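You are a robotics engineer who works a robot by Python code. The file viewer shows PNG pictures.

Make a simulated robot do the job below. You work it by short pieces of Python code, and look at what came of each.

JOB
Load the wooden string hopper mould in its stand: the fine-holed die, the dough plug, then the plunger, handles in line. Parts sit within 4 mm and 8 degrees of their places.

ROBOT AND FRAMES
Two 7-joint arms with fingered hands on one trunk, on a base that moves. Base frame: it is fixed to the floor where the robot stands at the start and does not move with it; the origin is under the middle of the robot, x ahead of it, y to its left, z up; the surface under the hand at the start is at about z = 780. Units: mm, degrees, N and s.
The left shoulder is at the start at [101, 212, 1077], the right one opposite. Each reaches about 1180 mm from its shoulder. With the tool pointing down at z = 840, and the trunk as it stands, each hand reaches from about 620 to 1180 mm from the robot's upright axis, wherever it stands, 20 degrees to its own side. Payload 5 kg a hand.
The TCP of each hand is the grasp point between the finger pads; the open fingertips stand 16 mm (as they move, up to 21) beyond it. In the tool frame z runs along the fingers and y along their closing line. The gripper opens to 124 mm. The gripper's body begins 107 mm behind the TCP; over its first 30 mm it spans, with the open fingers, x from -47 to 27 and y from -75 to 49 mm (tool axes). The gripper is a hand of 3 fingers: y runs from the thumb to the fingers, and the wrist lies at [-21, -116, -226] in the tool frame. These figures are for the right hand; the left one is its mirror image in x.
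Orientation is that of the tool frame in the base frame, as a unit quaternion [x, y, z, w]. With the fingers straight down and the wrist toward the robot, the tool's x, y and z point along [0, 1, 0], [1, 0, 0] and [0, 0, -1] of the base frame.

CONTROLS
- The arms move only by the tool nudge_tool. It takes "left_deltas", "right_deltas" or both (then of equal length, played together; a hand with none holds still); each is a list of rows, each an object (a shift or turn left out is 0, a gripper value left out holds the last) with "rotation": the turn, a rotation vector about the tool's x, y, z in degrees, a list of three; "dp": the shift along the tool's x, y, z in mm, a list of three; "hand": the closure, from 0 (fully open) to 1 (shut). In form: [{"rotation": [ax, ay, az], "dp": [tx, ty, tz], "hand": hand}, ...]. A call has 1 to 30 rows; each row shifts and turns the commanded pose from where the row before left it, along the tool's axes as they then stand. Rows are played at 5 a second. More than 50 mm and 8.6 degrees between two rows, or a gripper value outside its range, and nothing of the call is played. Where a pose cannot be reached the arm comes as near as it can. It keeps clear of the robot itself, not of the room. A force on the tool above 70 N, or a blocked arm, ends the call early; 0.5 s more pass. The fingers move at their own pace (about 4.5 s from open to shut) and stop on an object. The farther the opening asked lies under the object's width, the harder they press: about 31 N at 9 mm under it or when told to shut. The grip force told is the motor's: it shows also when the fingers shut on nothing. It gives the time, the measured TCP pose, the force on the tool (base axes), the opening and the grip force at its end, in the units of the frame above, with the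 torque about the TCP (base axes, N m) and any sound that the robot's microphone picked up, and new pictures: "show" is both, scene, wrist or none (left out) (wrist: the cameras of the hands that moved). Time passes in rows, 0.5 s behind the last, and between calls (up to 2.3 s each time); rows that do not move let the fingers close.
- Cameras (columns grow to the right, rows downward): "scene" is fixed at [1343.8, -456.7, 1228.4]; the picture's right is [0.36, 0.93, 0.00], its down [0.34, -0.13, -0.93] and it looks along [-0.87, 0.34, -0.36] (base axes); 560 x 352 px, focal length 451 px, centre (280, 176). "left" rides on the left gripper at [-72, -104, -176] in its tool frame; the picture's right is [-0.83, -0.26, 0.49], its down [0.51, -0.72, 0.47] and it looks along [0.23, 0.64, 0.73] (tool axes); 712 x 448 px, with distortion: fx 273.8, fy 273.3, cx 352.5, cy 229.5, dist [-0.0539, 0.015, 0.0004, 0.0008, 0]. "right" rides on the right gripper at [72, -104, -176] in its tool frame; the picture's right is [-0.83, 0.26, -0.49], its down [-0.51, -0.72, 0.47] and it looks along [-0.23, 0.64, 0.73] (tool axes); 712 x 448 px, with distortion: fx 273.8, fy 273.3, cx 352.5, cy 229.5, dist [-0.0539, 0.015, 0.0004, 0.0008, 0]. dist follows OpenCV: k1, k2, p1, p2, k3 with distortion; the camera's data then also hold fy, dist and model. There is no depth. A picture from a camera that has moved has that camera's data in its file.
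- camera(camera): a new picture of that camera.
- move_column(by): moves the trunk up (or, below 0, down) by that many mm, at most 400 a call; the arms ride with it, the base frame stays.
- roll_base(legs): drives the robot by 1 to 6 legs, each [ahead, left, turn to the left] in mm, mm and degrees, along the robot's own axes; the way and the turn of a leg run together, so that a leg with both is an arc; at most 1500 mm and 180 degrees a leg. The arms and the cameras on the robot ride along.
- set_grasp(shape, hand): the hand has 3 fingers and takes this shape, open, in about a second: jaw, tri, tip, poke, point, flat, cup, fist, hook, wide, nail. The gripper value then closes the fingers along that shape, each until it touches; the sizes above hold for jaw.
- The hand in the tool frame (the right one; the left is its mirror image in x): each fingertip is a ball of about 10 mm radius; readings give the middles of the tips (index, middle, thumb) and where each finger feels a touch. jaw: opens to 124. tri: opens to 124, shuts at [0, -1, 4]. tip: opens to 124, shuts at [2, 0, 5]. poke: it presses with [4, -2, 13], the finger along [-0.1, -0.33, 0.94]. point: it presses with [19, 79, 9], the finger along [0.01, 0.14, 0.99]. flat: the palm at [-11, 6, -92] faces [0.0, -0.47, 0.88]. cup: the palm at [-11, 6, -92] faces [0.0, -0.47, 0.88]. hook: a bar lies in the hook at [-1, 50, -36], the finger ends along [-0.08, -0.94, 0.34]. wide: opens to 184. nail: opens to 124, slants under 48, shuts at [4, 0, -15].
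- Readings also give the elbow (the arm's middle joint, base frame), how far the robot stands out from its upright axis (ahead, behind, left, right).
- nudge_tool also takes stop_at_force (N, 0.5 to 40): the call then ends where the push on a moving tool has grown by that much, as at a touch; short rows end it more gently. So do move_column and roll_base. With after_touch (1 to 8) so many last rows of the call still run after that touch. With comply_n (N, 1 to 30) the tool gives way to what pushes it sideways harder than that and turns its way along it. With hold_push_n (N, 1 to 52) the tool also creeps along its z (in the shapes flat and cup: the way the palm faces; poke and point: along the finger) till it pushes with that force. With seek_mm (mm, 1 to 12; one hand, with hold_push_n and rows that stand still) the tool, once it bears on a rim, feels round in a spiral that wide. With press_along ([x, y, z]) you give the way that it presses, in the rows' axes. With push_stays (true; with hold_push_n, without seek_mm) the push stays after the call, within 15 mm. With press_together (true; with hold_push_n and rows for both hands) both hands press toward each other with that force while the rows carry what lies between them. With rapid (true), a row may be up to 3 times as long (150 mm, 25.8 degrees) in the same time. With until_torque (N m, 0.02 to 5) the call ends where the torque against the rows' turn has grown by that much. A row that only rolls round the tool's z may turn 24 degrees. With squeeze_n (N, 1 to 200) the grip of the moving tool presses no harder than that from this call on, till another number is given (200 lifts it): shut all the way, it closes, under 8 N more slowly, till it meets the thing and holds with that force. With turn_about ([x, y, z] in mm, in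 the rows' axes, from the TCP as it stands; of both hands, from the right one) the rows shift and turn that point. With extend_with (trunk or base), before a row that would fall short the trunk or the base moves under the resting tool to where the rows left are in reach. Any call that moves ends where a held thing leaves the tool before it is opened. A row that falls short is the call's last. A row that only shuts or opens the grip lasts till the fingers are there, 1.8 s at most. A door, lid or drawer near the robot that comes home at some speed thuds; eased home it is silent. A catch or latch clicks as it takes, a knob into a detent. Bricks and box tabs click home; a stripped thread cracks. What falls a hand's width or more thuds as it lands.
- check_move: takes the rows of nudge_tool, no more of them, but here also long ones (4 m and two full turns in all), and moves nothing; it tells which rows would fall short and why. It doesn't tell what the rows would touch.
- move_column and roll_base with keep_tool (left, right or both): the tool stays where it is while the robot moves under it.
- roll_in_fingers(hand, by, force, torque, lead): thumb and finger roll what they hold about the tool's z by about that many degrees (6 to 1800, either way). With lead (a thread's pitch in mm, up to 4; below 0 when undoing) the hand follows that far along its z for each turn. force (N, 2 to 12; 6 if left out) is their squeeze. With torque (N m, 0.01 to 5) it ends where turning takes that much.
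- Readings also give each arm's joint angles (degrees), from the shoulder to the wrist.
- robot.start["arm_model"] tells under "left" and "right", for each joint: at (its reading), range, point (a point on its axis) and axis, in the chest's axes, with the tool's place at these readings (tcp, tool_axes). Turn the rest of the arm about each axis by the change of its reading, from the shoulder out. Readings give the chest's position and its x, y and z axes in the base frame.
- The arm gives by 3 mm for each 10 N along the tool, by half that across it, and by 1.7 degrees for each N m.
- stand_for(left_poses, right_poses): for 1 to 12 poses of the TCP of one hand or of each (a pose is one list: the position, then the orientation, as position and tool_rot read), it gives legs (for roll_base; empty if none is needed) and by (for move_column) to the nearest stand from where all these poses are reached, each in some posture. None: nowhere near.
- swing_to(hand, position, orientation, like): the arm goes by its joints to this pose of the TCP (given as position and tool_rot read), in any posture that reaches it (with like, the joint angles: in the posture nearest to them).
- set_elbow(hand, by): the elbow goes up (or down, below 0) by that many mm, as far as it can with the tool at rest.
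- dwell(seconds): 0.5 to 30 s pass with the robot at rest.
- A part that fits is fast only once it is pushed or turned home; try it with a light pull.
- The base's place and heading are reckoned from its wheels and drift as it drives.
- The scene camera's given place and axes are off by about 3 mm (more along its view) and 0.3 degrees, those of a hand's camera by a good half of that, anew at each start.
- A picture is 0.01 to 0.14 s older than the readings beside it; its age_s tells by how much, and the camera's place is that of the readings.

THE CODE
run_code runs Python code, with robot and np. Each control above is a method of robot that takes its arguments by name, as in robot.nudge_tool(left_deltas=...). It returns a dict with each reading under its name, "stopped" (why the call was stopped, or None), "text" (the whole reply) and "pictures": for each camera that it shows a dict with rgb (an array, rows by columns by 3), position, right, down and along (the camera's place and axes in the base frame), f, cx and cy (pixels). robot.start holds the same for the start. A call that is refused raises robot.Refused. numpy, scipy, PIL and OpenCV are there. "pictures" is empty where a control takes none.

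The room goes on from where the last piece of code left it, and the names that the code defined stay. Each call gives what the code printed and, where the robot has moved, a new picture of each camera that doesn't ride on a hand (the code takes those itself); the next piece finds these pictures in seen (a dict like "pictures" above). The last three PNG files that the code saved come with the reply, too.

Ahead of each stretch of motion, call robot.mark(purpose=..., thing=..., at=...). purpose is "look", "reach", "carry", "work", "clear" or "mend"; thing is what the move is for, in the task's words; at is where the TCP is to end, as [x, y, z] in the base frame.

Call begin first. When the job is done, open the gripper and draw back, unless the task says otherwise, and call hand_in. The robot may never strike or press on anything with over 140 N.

Request:
begin()

```text
The code runs in /workdir/runs/start0.
t: 0.0
left_position: [705.8, 63.0, 1115.5]
left_tool_rot: [0.707, 0.708, -0.001, -0.001]
left_contact_force: [0.2, 1.2, -0.2]
left_ft_torque: [0.0, -0.02, -0.01]
left_grip_width: 123.5
left_grip_force: 0.2
left_shape: jaw
left_fingertips: [[-9.1, 71.2, 4.2], [16.3, 71.9, 4.4], [-0.1, -72.1, 2.1]]
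left_joint angles: [123.7, 30.8, -50.7, 112.5, 62.3, -115.2, 63.5]
left_elbow: [527.8, 431.3, 1077.8]
right_position: [493.1, -486.6, 1048.2]
right_tool_rot: [0.707, 0.707, -0.001, 0.0]
right_contact_force: [0.0, 0.0, -0.1]
right_ft_torque: [-0.01, 0.01, -0.02]
right_grip_width: 123.8
right_grip_force: 0.0
right_shape: jaw
right_fingertips: [[8.9, 71.5, 4.6], [-16.6, 72.5, 4.2], [-0.7, -71.9, 2.6]]
right_joint angles: [27.7, 73.5, 52.1, 130.7, 84.4, -101.1, 27.6]
right_elbow: [105.1, -677.6, 964.8]
trunk travel left (down, up): [-265.0, 298.0]
robot x, y, heading: [2.7, -0.1, 0.1]
stands out: [802.0, 298.0, 524.0, 764.0]
chest position: [84.9, 0.2, 1089.3]
chest axes: [[0.8024, 0.0, -0.5968], [0.0, 1.0, 0.0], [0.5968, 0.0, 0.8024]]
at 0 s; pictures: scene
```

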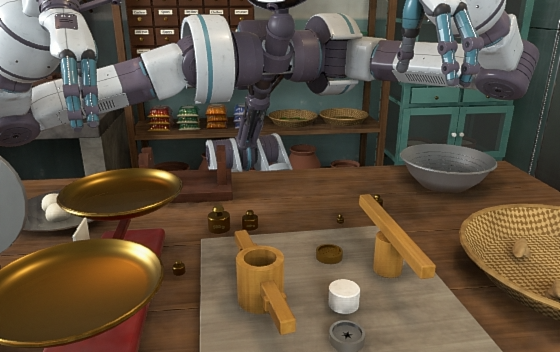

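```python
from PIL import Image
import cv2, json
print(robot.start.keys())
print(robot.start['arm_model'])
P={}
for c in ['scene','left','right']:
    r=robot.camera(camera=c)
    p=r['pictures'][c]; P[c]=p
    print(c,{k:v for k,v in p.items() if k!='rgb'})
    im=Image.fromarray(p['rgb']); s=3 if c=='scene' else 2
    im.resize((im.width*s,im.height*s),Image.LANCZOS).save(c+'.png')
```

```text
dict_keys(['stopped', 'text', 't', 'left_position', 'left_tool_rot', 'left_contact_force', 'left_ft_torque', 'left_grip_width', 'left_grip_force', 'left_shape', 'left_fingertips', 'left_joint angles', 'left_elbow', 'right_position', 'right_tool_rot', 'right_contact_force', 'right_ft_torque', 'right_grip_width', 'right_grip_force', 'right_shape', 'right_fingertips', 'right_joint angles', 'right_elbow', 'trunk travel left (down, up)', 'robot x, y, heading', 'stands out', 'chest position', 'chest axes', 'pictures', 'arm_model'])
{'left': {'at': [123.66, 30.8, -50.66, 112.53, 62.28, -115.17, 63.5], 'range': [[-66.0, 170.0], [-23.0, 147.0], [-147.0, 147.0], [2.0, 144.0], [-164.0, 164.0], [-115.0, 115.0], [-172.0, 172.0]], 'point': [[20.0, 127.9, 0.0], [20.0, 211.7, 0.0], [122.6, 285.2, 68.3], [361.3, 432.8, 254.6], [343.1, 326.2, 352.4], [254.9, 83.0, 504.8], [307.6, 83.0, 489.3]], 'axis': [[0.0, -1.0, 0.0], [-0.5542, 0.0, 0.8324], [-0.715, -0.512, -0.4761], [0.6988, -0.5445, -0.4639], [0.2939, 0.8098, -0.5077], [-0.2523, -0.4466, -0.8584], [-0.9594, -0.0001, 0.282]], 'slides': [False, False, False, False, False, False, False], 'tcp': [482.3, 61.7, 392.9], 'tool_axes': [[-0.0002, 1.0, -0.0003], [0.8026, 0.0004, 0.5965], [0.5965, -0.0001, -0.8026]]}, 'right': {'at': [27.68, 73.45, 52.08, 130.65, 84.43, -101.11, 27.57], 'range': [[-66.0, 170.0], [-23.0, 147.0], [-147.0, 147.0], [2.0, 144.0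], [-164.0, 164.0], [-115.0, 115.0], [-172.0, 172.0]], 'point': [[20.0, -128.0, 0.0], [20.0, -211.7, 0.0], [39.0, -349.3, -36.2], [90.2, -678.4, -86.4], [106.8, -645.6, 54.7], [124.9, -509.3, 321.7], [177.7, -509.2, 306.2]], 'axis': [[0.0, -1.0, 0.0], [-0.8855, 0.0, -0.4646], [0.1323, -0.9586, -0.2522], [-0.9723, -0.175, 0.1552], [0.0601, 0.4541, 0.8889], [0.1306, -0.8865, 0.444], [0.9595, 0.0002, -0.2819]], 'slides': [False, False, False, False, False, False, False], 'tcp': [352.4, -487.9, 209.8], 'tool_axes': [[-0.0002, 1.0, 0.0001], [0.8025, 0.0001, 0.5966], [0.5966, 0.0002, -0.8025]]}}
scene {'position': array([1343.8, -456.7, 1228.4]), 'right': array([0.3614, 0.9324, 0.    ]), 'down': array([ 0.3394, -0.1315, -0.9314]), 'along': array([-0.8685,  0.3366, -0.364 ]), 'f': 451.3, 'cx': 280.0, 'cy': 176.0, 'age_s': 0.05}
left {'position': array([ 603.2,  -11.7, 1292.4]), 'right': array([-0.2632, -0.8306, -0.4908]), 'down': array([-0.7224,  0.5069, -0.4704]), 'along': array([ 0.6394,  0.2308, -0.7334]), 'f': 273.8, 'cx': 352.5, 'cy': 229.5, 'fy': 273.3, 'dist': array([-0.0539,  0.015 ,  0.0004,  0.0008,  0.    ]), 'model': 'radial', 'age_s': 0.05}
right {'position': array([ 389. , -416. , 1223.3]), 'right': array([ 0.2629, -0.8302,  0.4916]), 'down': array([-0.7206, -0.5078, -0.4722]), 'along': array([ 0.6417, -0.2301, -0.7317]), 'f': 273.8, 'cx': 352.5, 'cy': 229.5, 'fy': 273.3, 'dist': array([-0.0539,  0.015 ,  0.0004,  0.0008,  0.    ]), 'model': 'radial', 'age_s': 0.051}
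at 0 s; pictures: scene.png, left.png, right.png
```

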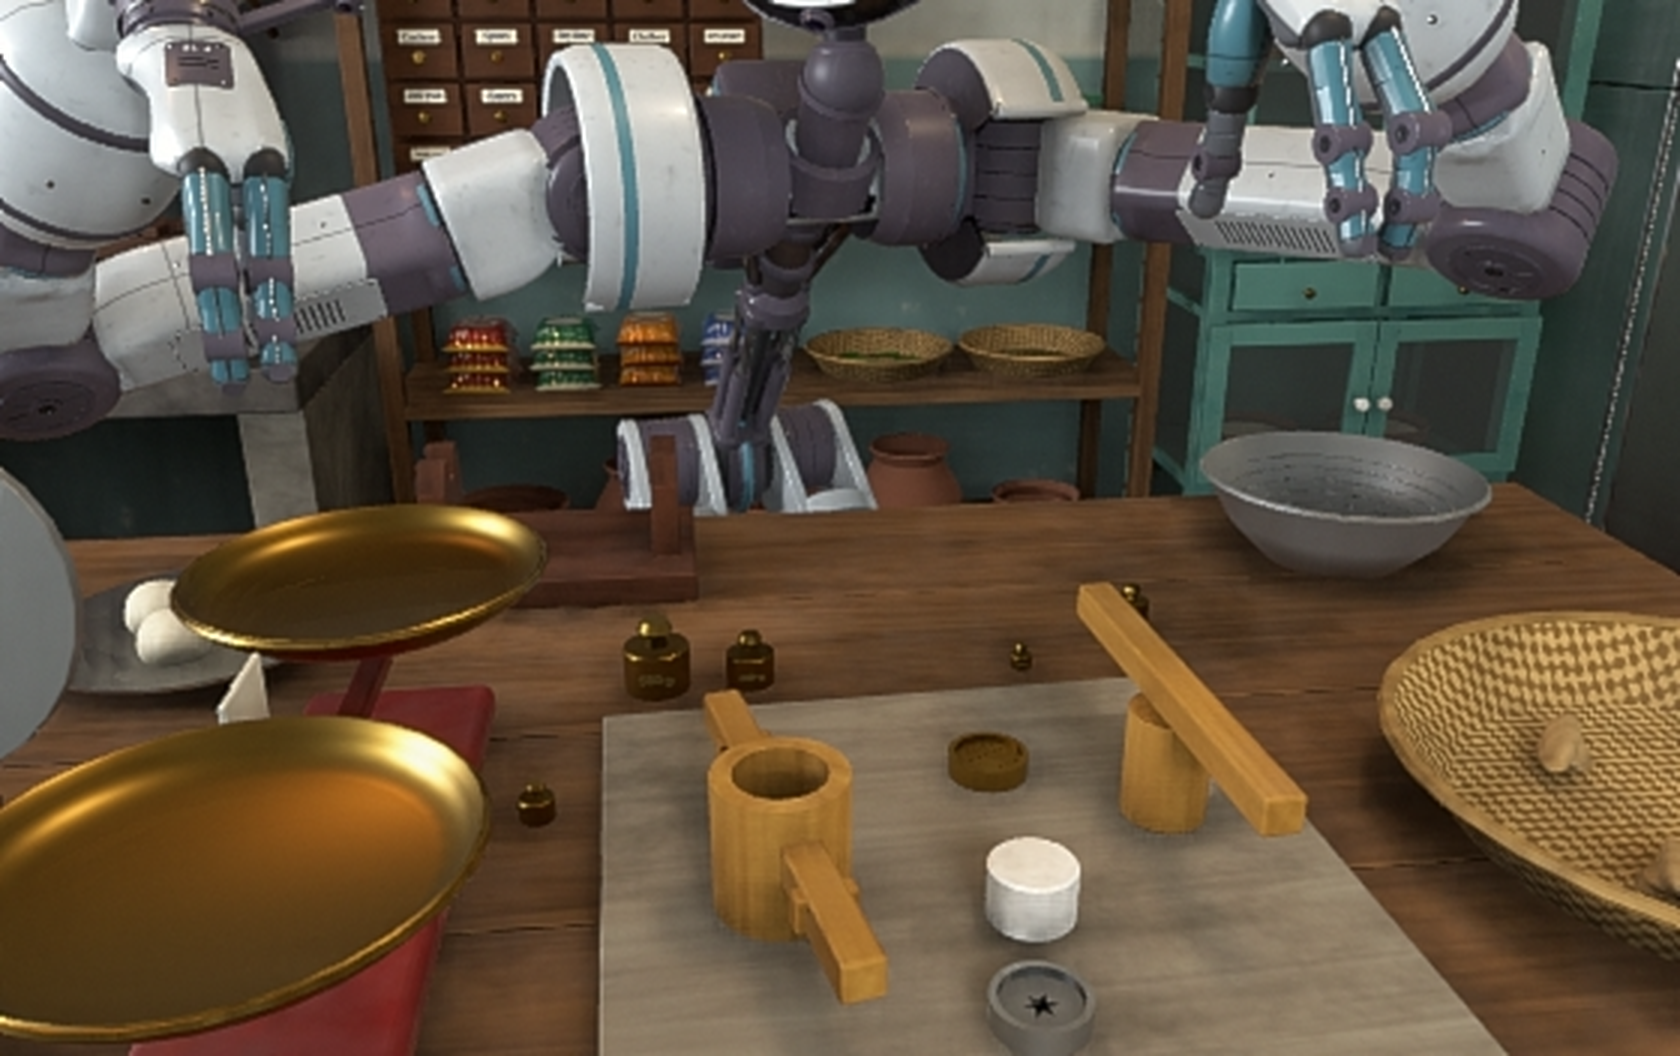

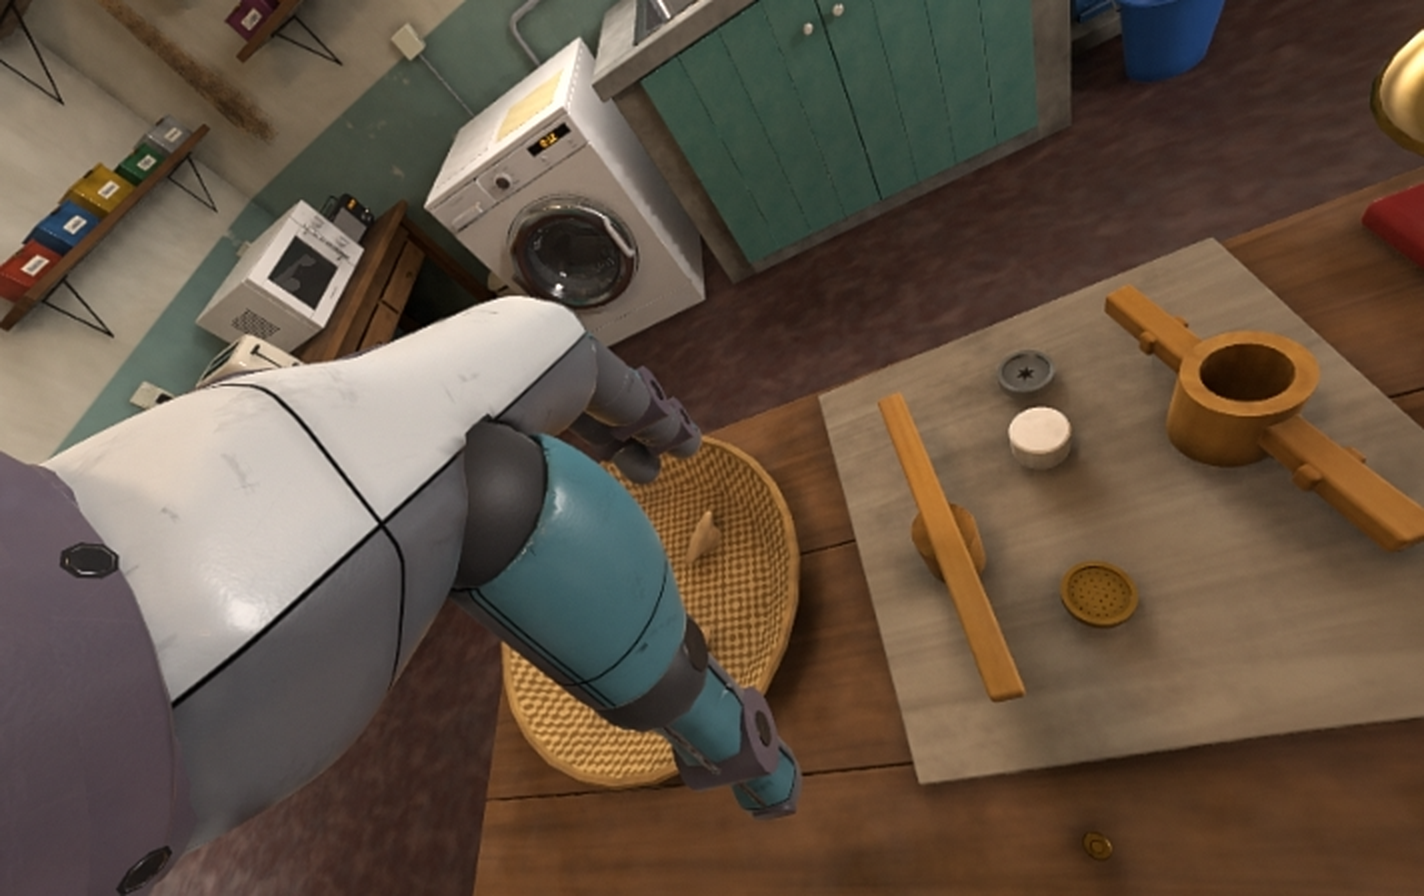

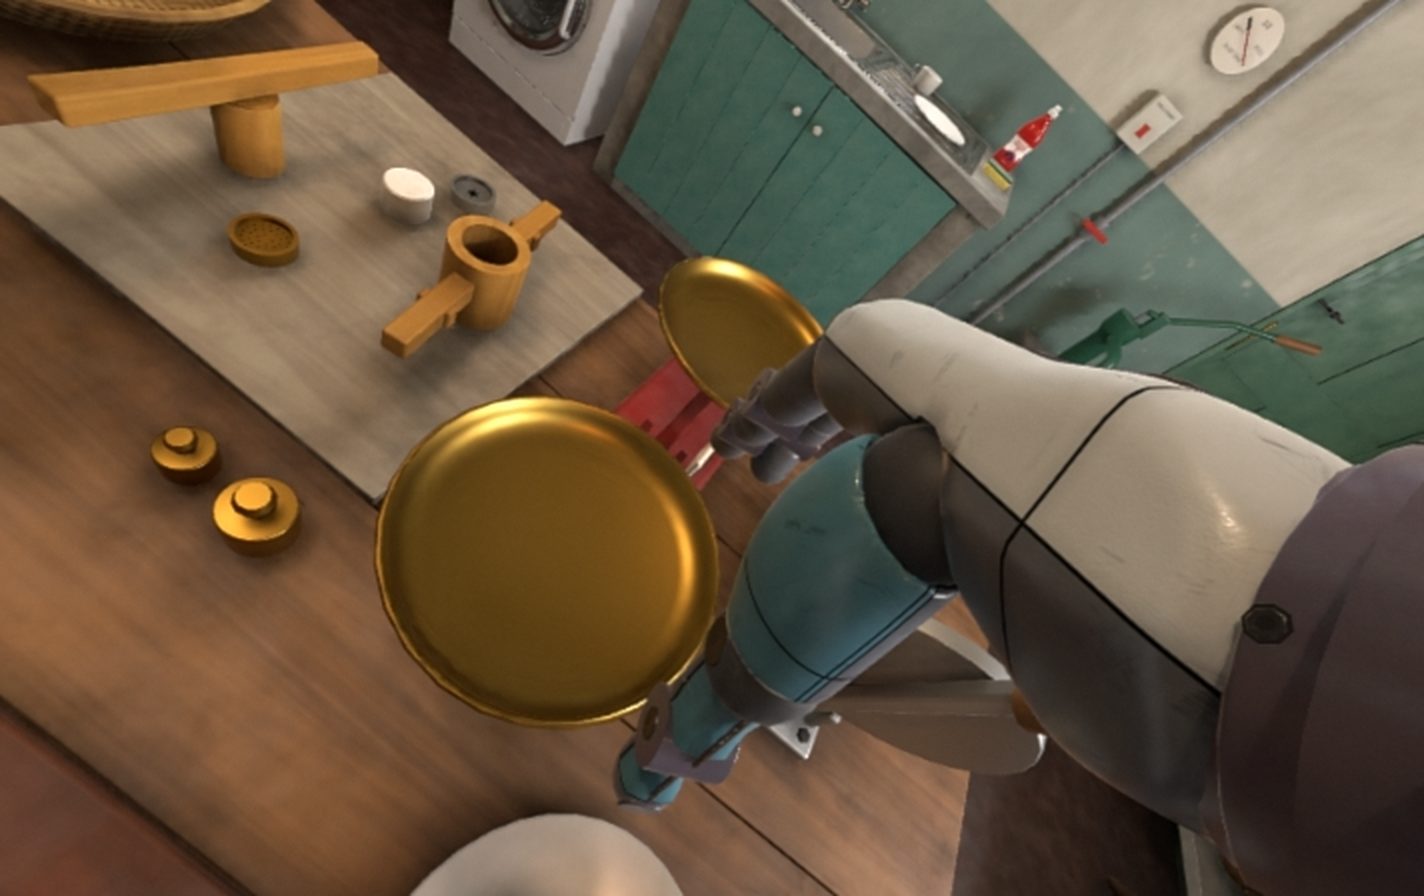

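```python
def crop(p,box,s,name,grid=True):
    im=Image.fromarray(p['rgb']).crop(box); im=im.resize((im.width*s,im.height*s),Image.BICUBIC)
    a=np.array(im).copy()
    if grid:
        st=10 if s>=6 else 20
        for x in range((box[0]//st+1)*st,box[2],st):
            X=int((x-box[0]+.5)*s); cv2.line(a,(X,0),(X,8),(0,255,255),1); cv2.putText(a,str(x),(X-12,20),0,0.38,(0,255,255),1)
        for y in range((box[1]//st+1)*st,box[3],st):
            Y=int((y-box[1]+.5)*s); cv2.line(a,(0,Y),(8,Y),(0,255,255),1); cv2.putText(a,str(y),(10,Y+4),0,0.38,(0,255,255),1)
    Image.fromarray(a).save(name)
def bright(p,g=0.6):
    q=dict(p); q['rgb']=(255*(p['rgb']/255.)**g).astype(np.uint8); return q
crop(bright(P['scene']),(110,120,280,240),8,'a.png')
crop(P['scene'],(220,180,450,352),6,'b.png')
crop(P['left'],(420,120,712,360),5,'c.png')
```

```text
at 0 s; pictures: a.png, b.png, c.png
```

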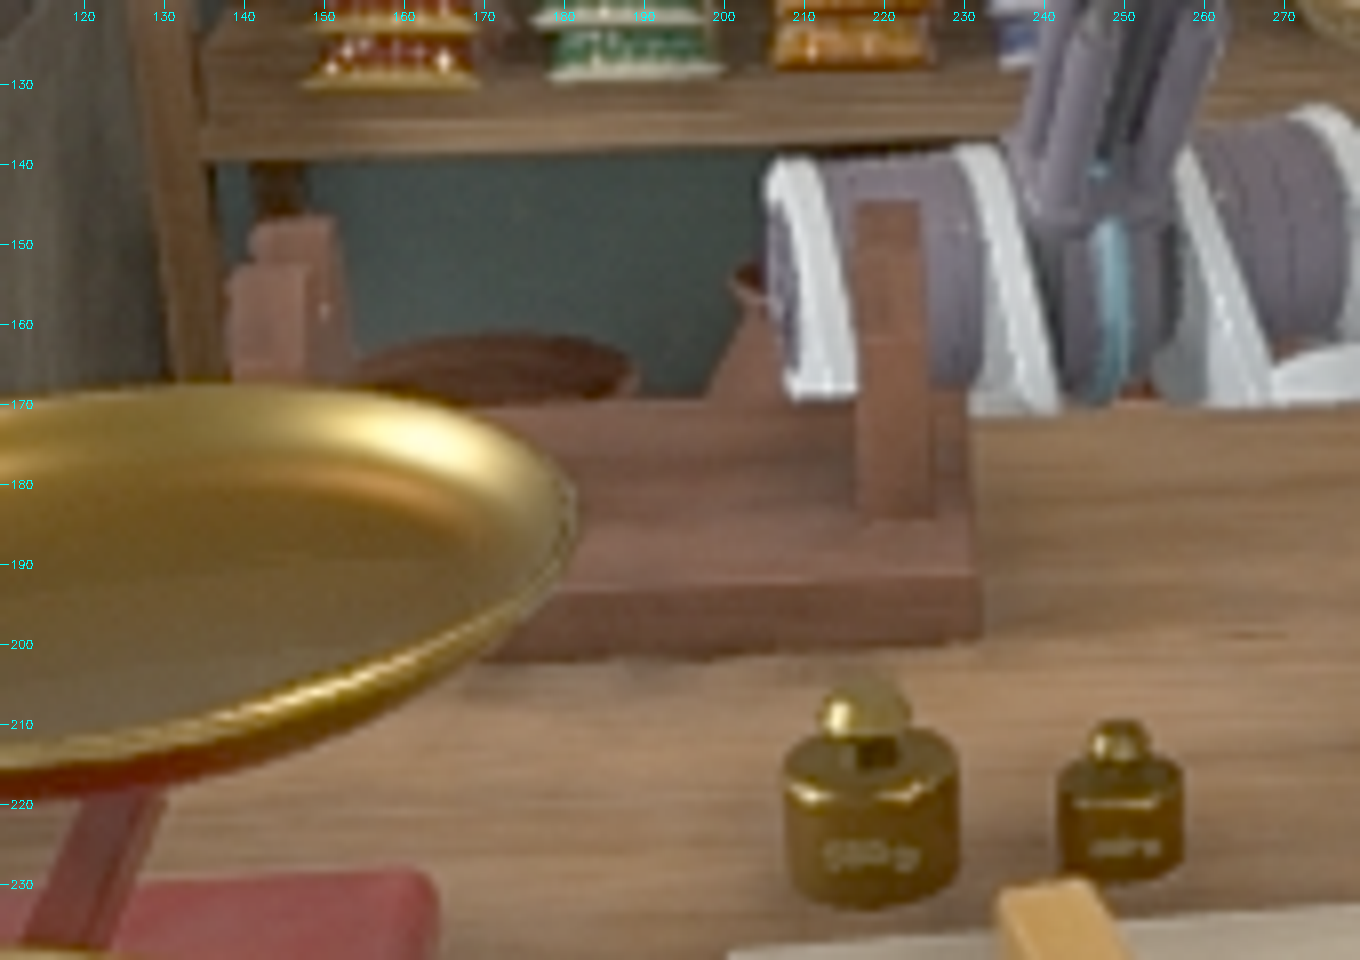

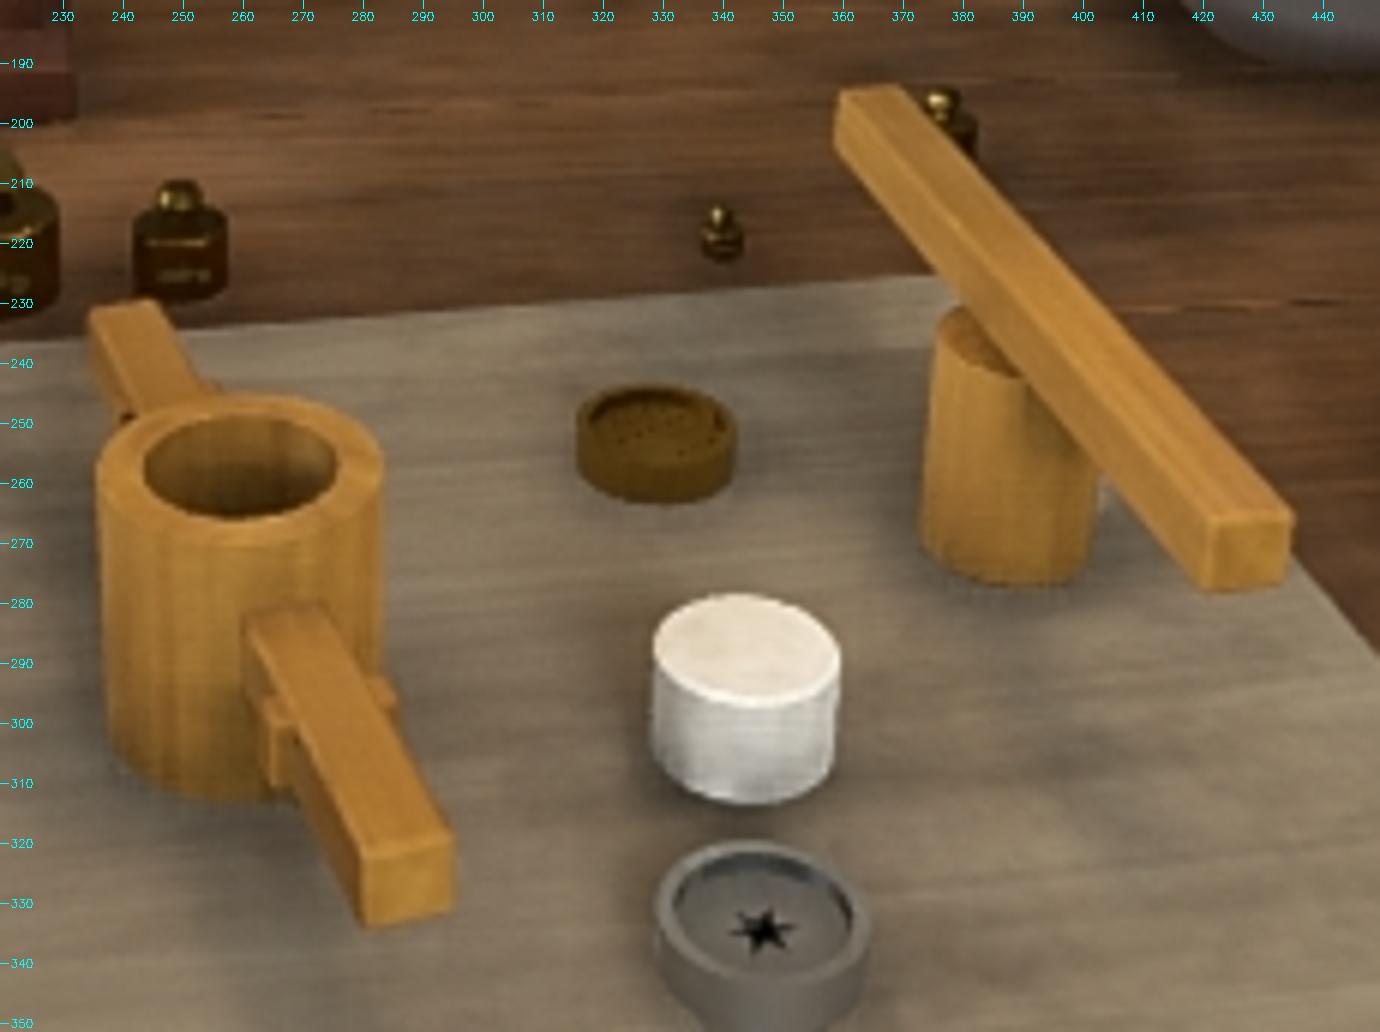

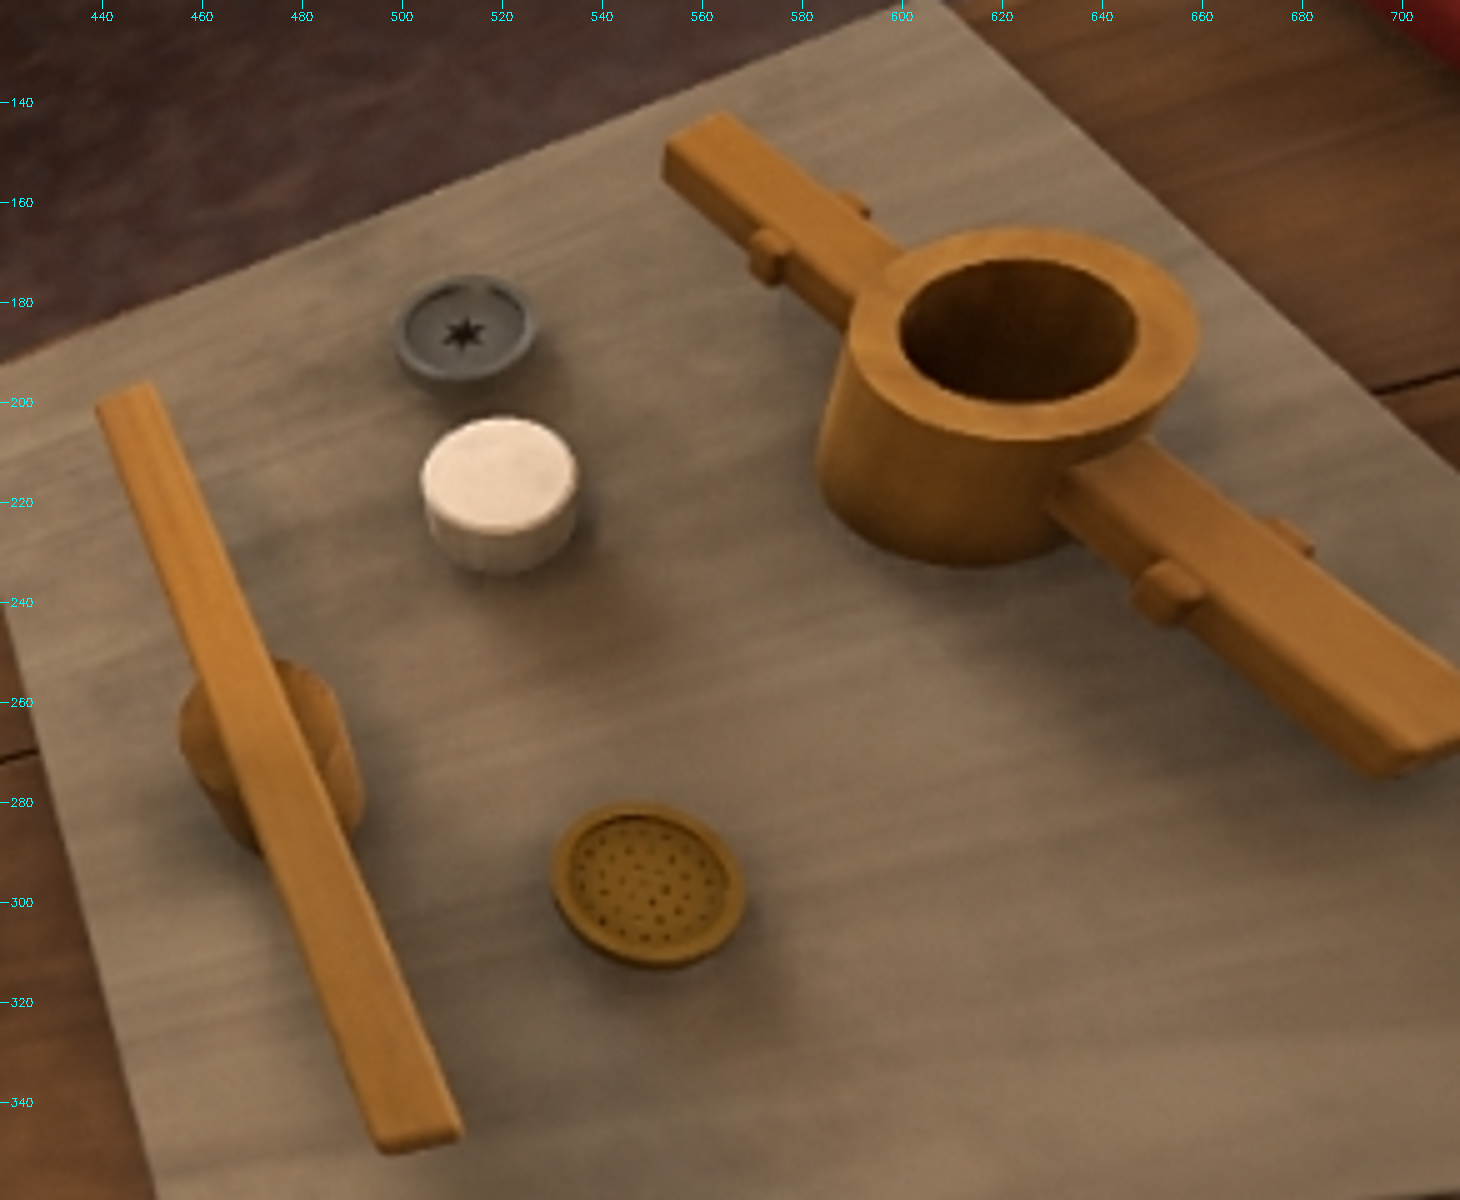

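```python
from scipy.spatial.transform import Rotation as Rot
from scipy.optimize import least_squares
def Kof(p): return np.array([[p['f'],0,p['cx']],[0,p.get('fy',p['f']),p['cy']],[0,0,1.]])
def Rof(p):
    M=np.array([p['right'],p['down'],p['along']],float); u,s,v=np.linalg.svd(M); return u@v
def ray(p,uv):
    d=p.get('dist',np.zeros(5))
    n=cv2.undistortPointsIter(np.array([[uv]],float),Kof(p),np.array(d,float),None,None,(3,50,1e-9))[0,0]
    v=Rof(p).T@np.array([n[0],n[1],1]); return np.array(p['position'],float),v/np.linalg.norm(v)
def proj(p,X):
    X=np.atleast_2d(np.array(X,float)); Xc=(X-p['position'])@Rof(p).T
    return cv2.projectPoints(Xc,np.zeros(3),np.zeros(3),Kof(p),np.array(p.get('dist',np.zeros(5)),float))[0][:,0]
def onz(p,uv,z):
    o,v=ray(p,uv); return o+v*(z-o[2])/v[2]
def tri(obs):
    A=np.zeros((3,3));b=np.zeros(3)
    for p,uv in obs:
        o,v=ray(p,uv);M=np.eye(3)-np.outer(v,v);A+=M;b+=M@o
    X=np.linalg.solve(A,b)
    return X.round(1),[ (proj(p,X)[0]-uv).round(1) for p,uv in obs]
np.set_printoptions(suppress=True,precision=2)
S,L,R=P['scene'],P['left'],P['right']
print('mould top',tri([(S,(259.5,257.3)),(L,(623.3,185.6)),(R,(244.3,120.7))]))
print('dough top',tri([(S,(343.8,288)),(L,(519.3,214.2)),(R,(203.8,92))]))
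print('die top',tri([(S,(329,250)),(L,(549.3,296.2)),(R,(131.5,116.5))]))
print('star top',tri([(S,(346.3,331)),(L,(513,184.5)),(R,(236,94))]))
print('mat corner',tri([(L,(606,119)),(R,(320.5,145))]))
print('mat corner',tri([(S,(200.5,238.7)),(R,(187.5,249))]))
crop(R,(0,0,340,200),4,'a.png')
crop(bright(R),(0,300,200,448),4,'b.png')
```

```text
mould top (array([ 783.6, -270.6,  868.6]), [array([ 1.3, -1.4]), array([-0.9, -0.6]), array([0.8, 1.9])])
dough top (array([ 843.4, -157.3,  823.1]), [array([ 1.2, -0.8]), array([ 0.2, -0. ]), array([0.6, 0.9])])
die top (array([ 710.4, -114.4,  806.4]), [array([ 0.7, -0.7]), array([-0.1, -0.9]), array([0.1, 1.3])])
star top (array([ 912.3, -190.3,  807.7]), [array([ 1.3, -1.3]), array([-0.3,  0. ]), array([0.8, 1.2])])
mat corner (array([ 944.4, -398.7,  795.1]), [array([ 0. , -0.3]), array([-0.2,  0.1])])
mat corner (array([ 561.3, -319.2,  792.4]), [array([ 0.7, -0.2]), array([0.8, 0.5])])
at 0 s; pictures: a.png, b.png
```

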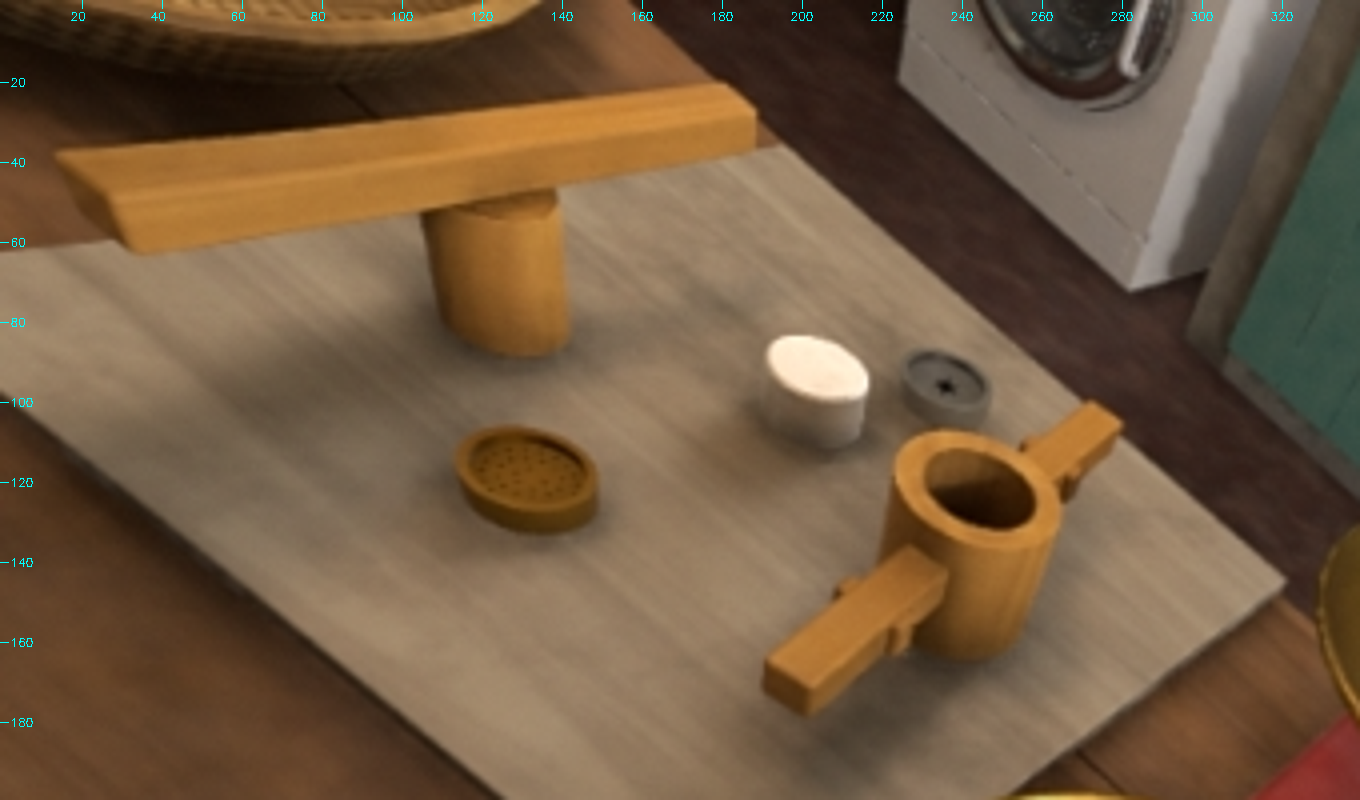

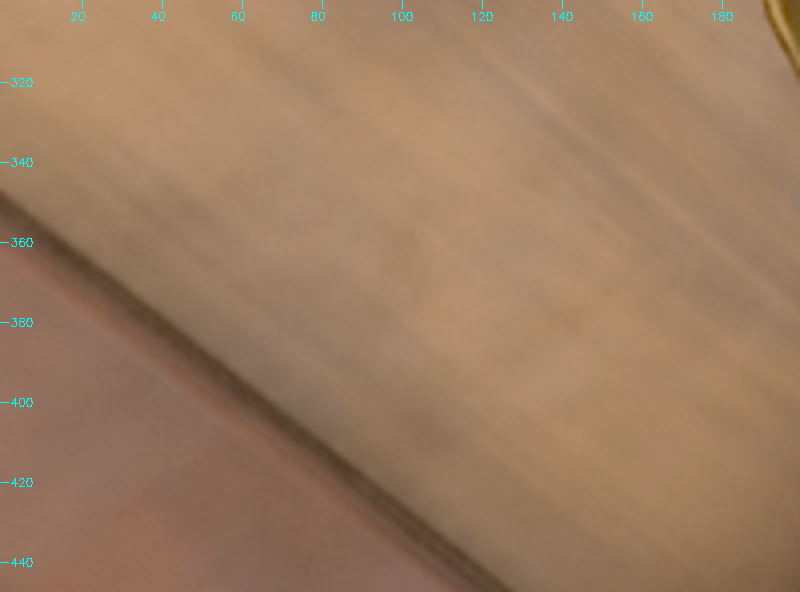

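```python
for n,uv,z in [('base FR bottom',(232,199.5),780),('base F bottom left',(170,202.3),780),('base FR top',(232,191),800),('base BR top',(230.5,169),800),('table edge',(300,170),780),('table edge',(30,180),780),('table corner',(505,160.5),780),('post R front bottom',(221.5,184.3),800),('post R front bottom l',(217,184.3),800),('post R front bottom r',(226,184.3),800),
 ('w500',(219,227),780),('w200',(249.5,226),780),('wsmall',(340,221),780),('w',(377,203),780),('w',(178.5,271),780),('bowl',(448,183),780),('basket',(520,270),780),('scale base',(163,230),830),('plate',(60,215),790)]:
    print(n,onz(S,uv,z))
for uv in [(0,350),(60,397),(125,447)]: print(onz(R,uv,780),onz(R,uv,800))
for uv in [(0,357),(60,403),(118,447)]: print(onz(R,uv,780),onz(R,uv,800))
print('pan1',tri([(S,(120,192)),(R,(273,280))]))
print('pan2',tri([(S,(70,290)),(R,(372,168))]))
print('w500 top',tri([(S,(217.7,206)),(R,(127.5,247))]))
print('w200 top',tri([(S,(249.5,210.5)),(R,(90,218.5))]))
print('plunger near end top',tri([(S,(364.5,194.3)),(L,(503,347)),(R,(20,43))]))
print('plunger far end top',tri([(S,(428,265)),(L,(444.5,198.5)),(R,(184.5,23.5))]))
print('mould near end top',tri([(S,(240,230.5)),(L,(708,265)),(R,(196,168))]))
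print('mould far end top',tri([(S,(287.3,320.5)),(L,(558.5,145)),(R,(276,103))]))
```

```text
base FR bottom [ 377.16 -206.05  780.  ]
base F bottom left [ 339.55 -347.71  780.  ]
base FR top [ 372.32 -203.9   800.  ]
base BR top [ 224.38 -167.    800.  ]
table edge [250.92  27.5  780.  ]
table edge [  60.17 -674.83  780.  ]
table corner [398.42 631.9  780.  ]
post R front bottom [ 321.96 -216.92  800.  ]
post R front bottom l [ 317.91 -227.37  800.  ]
post R front bottom r [ 326.01 -206.47  800.  ]
w500 [ 503.89 -269.69  780.  ]
w200 [ 522.9 -208.1  780. ]
wsmall [571.79 -17.53 780.  ]
w [520.64 108.62 780.  ]
w [ 640.61 -377.27  780.  ]
bowl [480.4 351.  780. ]
basket [857.14 190.26 780.  ]
scale base [ 571.58 -390.39  830.  ]
plate [ 342.4  -584.23  790.  ]
[ 375.75 -234.91  780.  ] [ 376.35 -243.08  800.  ]
[ 356.  -310.8  780. ] [ 357.49 -315.54  800.  ]
[ 334.97 -395.72  780.  ] [ 337.41 -396.63  800.  ]
[ 370.62 -240.07  780.  ] [ 371.45 -248.01  800.  ]
[ 351.6  -314.75  780.  ] [ 353.28 -319.32  800.  ]
[ 333.33 -389.54  780.  ] [ 335.84 -390.73  800.  ]
pan1 (array([ 533.2, -449.5,  901. ]), [array([ 3.5, -0.2]), array([4.4, 2.3])])
pan2 (array([ 835. , -518.6,  905.5]), [array([7.5, 0.1]), array([3.8, 1.6])])
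w500 top (array([ 511.4, -270.8,  833. ]), [array([ 0.4, -0.2]), array([0.7, 0.5])])
w200 top (array([ 526.5, -207.6,  818.5]), [array([ 0.3, -0.2]), array([0.5, 0.4])])
plunger near end top (array([662.6, -17.2, 881.6]), [array([ 0.8, -0.5]), array([ 0.5, -0.8]), array([-0.1,  1.3])])
plunger far end top (array([910.8, -64.5, 882.4]), [array([ 0.9, -0.9]), array([ 0.1, -0.4]), array([0.2, 1.2])])
mould near end top (array([ 658.3, -264.5,  848.1]), [array([ 1.3, -0.1]), array([1.7, 0. ]), array([0.8, 0.6])])
mould far end top (array([ 910.4, -276.8,  848.4]), [array([ 1.4, -0.8]), array([ 0.1, -0.3]), array([0.5, 0.9])])
at 0 s; pictures: none, as the robot has not moved
```

```python
crop(bright(S,0.5),(360,0,560,220),6,'a.png')
crop(bright(S,0.5),(0,0,400,200),4,'b.png')
def Rdown(yaw):
    # tool y points along heading yaw, z down
    y=np.array([np.cos(np.radians(yaw)),np.sin(np.radians(yaw)),0]); z=np.array([0,0,-1.]); return np.column_stack([np.cross(y,z),y,z])
def pose(p,Rm): return [float(v) for v in p]+[float(v) for v in Rot.from_matrix(Rm).as_quat()]
LP=[pose((783.6,-270.6,850),Rdown(-93)),pose((280,-290,900),Rdown(-15)),pose((280,-290,1020),Rdown(-15)),pose((710,-114,803),Rdown(-30)),pose((843,-157,812),Rdown(-90)),pose((787,-41,872),Rdown(-101))]
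print(robot.stand_for(left_poses=LP)['text'])
RP=[pose((783.6,-270.6,850),Rdown(87)),pose((280,-290,900),Rdown(-15)),pose((280,-290,1020),Rdown(-15)),pose((710,-114,803),Rdown(0)),pose((843,-157,812),Rdown(60)),pose((787,-41,872),Rdown(79))]
print(robot.stand_for(right_poses=RP)['text'])
```

```text
legs: [[0.0, 0.0, -15.0]]
by: -100.0
legs: [[150.0, 300.0, 0.0]]
by: 0.0
at 0 s; pictures: scene, a.png, b.png
```

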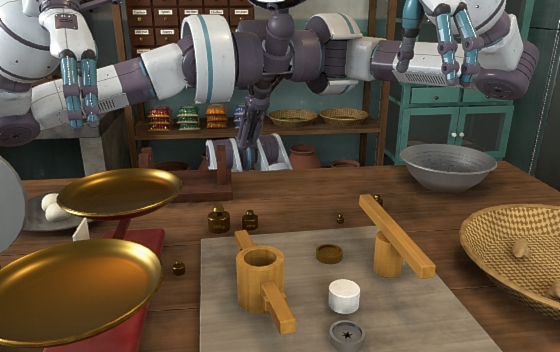

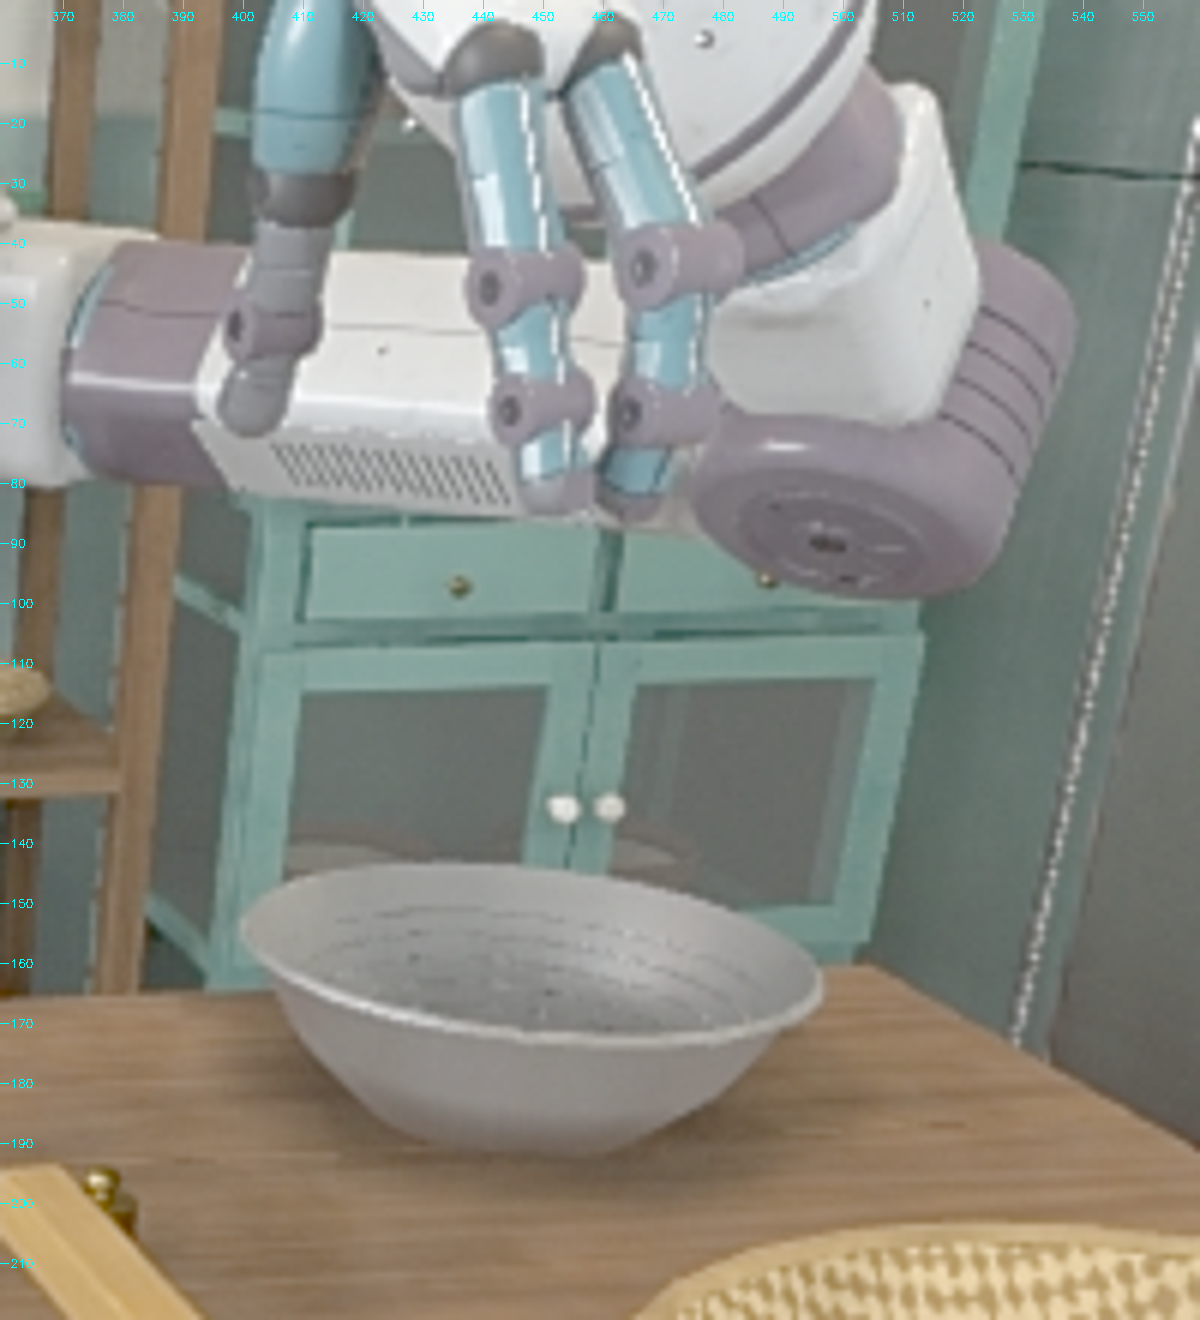

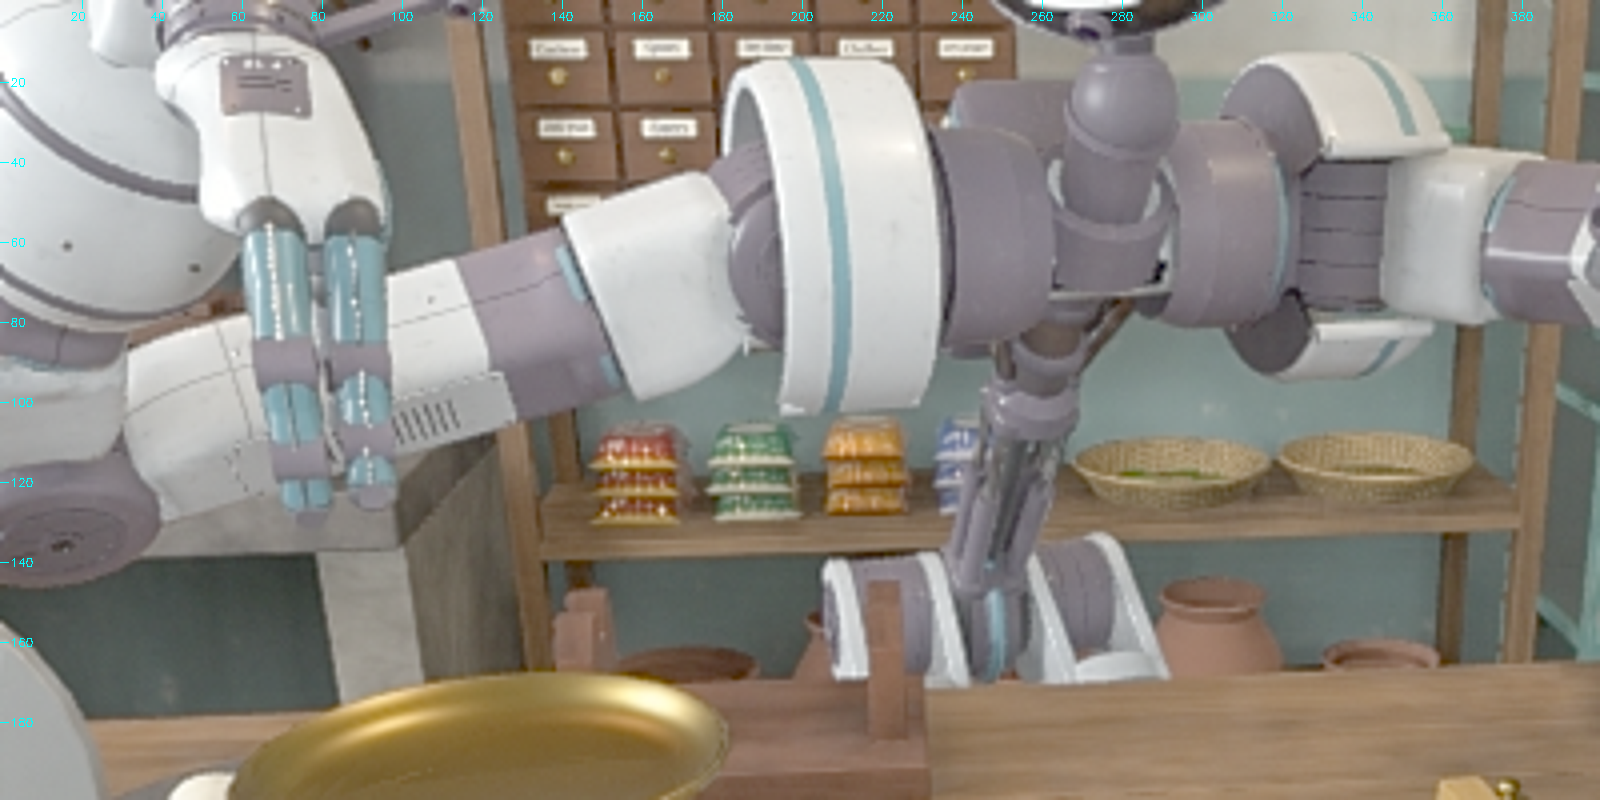

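```python
AM=robot.start['arm_model']
def rotm(a,t):
    K=np.array([[0,-a[2],a[1]],[a[2],0,-a[0]],[-a[1],a[0],0]]); return np.eye(3)+np.sin(t)*K+(1-np.cos(t))*K@K
MM={h:dict(at=np.array(AM[h]['at']),pt=np.array(AM[h]['point']),ax=np.array([np.array(a)/np.linalg.norm(a) for a in AM[h]['axis']]),tcp=np.array(AM[h]['tcp']),Rt=np.array(AM[h]['tool_axes']).T,rg=np.array(AM[h]['range'])) for h in AM}
def fk(h,q):
    m=MM[h];Rm=np.eye(3);t=np.zeros(3);pts=[];axs=[]
    for i in range(7):
        pts.append(Rm@m['pt'][i]+t);axs.append(Rm@m['ax'][i])
        Ri=rotm(m['ax'][i],np.radians(q[i]-m['at'][i]))
        t=t+Rm@(m['pt'][i]-Ri@m['pt'][i]);Rm=Rm@Ri
    return Rm@m['tcp']+t,Rm@m['Rt'],np.array(pts),np.array(axs)
C0=np.array(robot.start['chest position'])-[2.7,0,0];CA=np.array(robot.start['chest axes']).T
def chest(b):
    Rz=rotm([0,0,1],np.radians(b[2])); return Rz@C0+[b[0],b[1],0],Rz@CA
def ik(h,b,p,Rm,q0,it=60):
    c,A=chest(b);pt=A.T@(np.array(p)-c);Rt=A.T@Rm;m=MM[h];q=np.array(q0,float)
    mid=m['rg'].mean(1);half=(m['rg'][:,1]-m['rg'][:,0])/2
    for k in range(it):
        x,Rx,pts,axs=fk(h,q)
        e=np.r_[(pt-x)/300,cv2.Rodrigues(Rt@Rx.T)[0].ravel()]
        J=np.vstack([np.cross(axs,x-pts).T/300,axs.T])
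        Jp=J.T@np.linalg.inv(J@J.T+1e-3*np.eye(6))
        g=-((q-mid)/half)**9*0.3*(k<it-5)
        dq=Jp@e+(np.eye(7)-Jp@J)@g
        dq*=min(1,0.3/max(abs(dq).max(),1e-9))
        q=np.clip(q+np.degrees(dq),m['rg'][:,0],m['rg'][:,1])
    x,Rx,pts,axs=fk(h,q)
    err=np.linalg.norm(pt-x)+300*np.linalg.norm(cv2.Rodrigues(Rt@Rx.T)[0])
    return q,err,(half-abs(q-mid)).min(),(pts@A.T+c)
import time;t0=time.time()
TL=[((783.6,-270.6,850),-93),((280,-290,900),-15),((280,-290,1020),-15),((710,-114,803),-45),((843,-157,812),-45),((787,-41,872),-101)]
TR=[((783.6,-270.6,850),87),((280,-290,900),-15),((280,-290,1020),-15),((710,-114,803),15),((843,-157,812),60),((787,-41,872),79)]
res=[]
for h,T in [('left',TL),('right',TR)]:
  for bx in (-300,-200,-100,0):
    for by in ((-450,-300,-150,0) if h=='left' else (-150,0,150,300)):
      for hd in (-30,-15,0):
        ms=[]
        for p,y in T:
            q,e,m,pts=ik(h,(bx,by,hd),p,Rdown(y),MM[h]['at'],30); ms.append(m if e<2 else -e)
        res.append((min(ms),h,bx,by,hd,np.round(ms)))
res.sort(key=lambda r:-r[0])
for r in res[:25]:print(r)
print(time.time()-t0)
```

```text
(np.float64(13.754903200902433), 'left', -100, 0, 0, array([15., 14., 17., 45., 31., 28.]))
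(np.float64(11.752177525972485), 'left', -100, 0, -15, array([38., 12., 16., 41., 48., 29.]))
(np.float64(9.333834134007418), 'left', 0, 0, -15, array([40.,  9., 12., 26., 44., 32.]))
(np.float64(8.871201413491576), 'left', -200, 0, -30, array([36.,  9., 13., 48., 50., 25.]))
(np.float64(6.926874321694513), 'left', -200, 0, -15, array([ 7., 17., 18., 48., 43., 24.]))
(np.float64(4.571982207606496), 'left', 0, 0, 0, array([25.,  5., 10., 35., 39., 31.]))
(np.float64(4.303512192788702), 'left', -100, 0, -30, array([39.,  4.,  9., 32., 48., 30.]))
(np.float64(3.183147552544824), 'right', 0, 300, 0, array([24.,  3.,  8., 31., 25., 25.]))
(np.float64(3.132247913714963), 'left', 0, 0, -30, array([41.,  3.,  8., 18., 39., 35.]))
(np.float64(2.7716174871613077), 'right', 0, 300, -15, array([ 3.,  3.,  7., 17.,  4.,  4.]))
(np.float64(-2.215517405078945), 'left', -200, -150, -15, array([32., -2.,  5., 49., 50., 20.]))
(np.float64(-4.191585576307521), 'left', -100, -150, 0, array([32., -4.,  4., 45., 45., 24.]))
(np.float64(-22.598326011206673), 'right', -100, 300, 0, array([-23.,   7.,  12.,  25.,  11.,  14.]))
(np.float64(-23.215889405003054), 'left', -200, -150, 0, array([-23.,   8.,  12.,  48.,  32., -10.]))
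(np.float64(-28.48379834607445), 'left', -300, -150, -30, array([-13.,   1.,   6.,  53.,  39., -28.]))
(np.float64(-51.35653055747584), 'left', -300, 0, -30, array([-51.,  16.,  17.,  51.,  28., -22.]))
(np.float64(-67.00676954666598), 'left', -300, -150, -15, array([-66.,  10.,  14.,  50., -12., -67.]))
(np.float64(-67.1675877200647), 'left', -200, -300, 0, array([ 22., -67.,   0.,  48.,  42., -28.]))
(np.float64(-72.39458052246778), 'left', 0, -150, 0, array([ 37., -72.,   0.,  29.,  46.,  27.]))
(np.float64(-73.48140933321311), 'left', -200, 0, 0, array([-73.,  21.,  21.,  38.,  13., -23.]))
(np.float64(-82.94685971296065), 'left', -300, -300, -15, array([-45., -11.,   4.,  49.,  -8., -83.]))
(np.float64(-99.74561675334076), 'left', -100, -150, -15, array([  35., -100.,  -24.,   36.,   48.,   25.]))
(np.float64(-102.63159042855374), 'left', -300, 0, -15, array([-103.,   23.,   21.,   51.,  -52.,  -71.]))
(np.float64(-106.88155145899424), 'left', -300, -300, -30, array([  16., -107.,  -29.,   55.,   36.,  -64.]))
(np.float64(-111.28794745289792), 'left', -200, -150, -30, array([  33., -111.,  -34.,   45.,   51.,   21.]))
4.241845369338989
at 0 s; pictures: none, as the robot has not moved
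```

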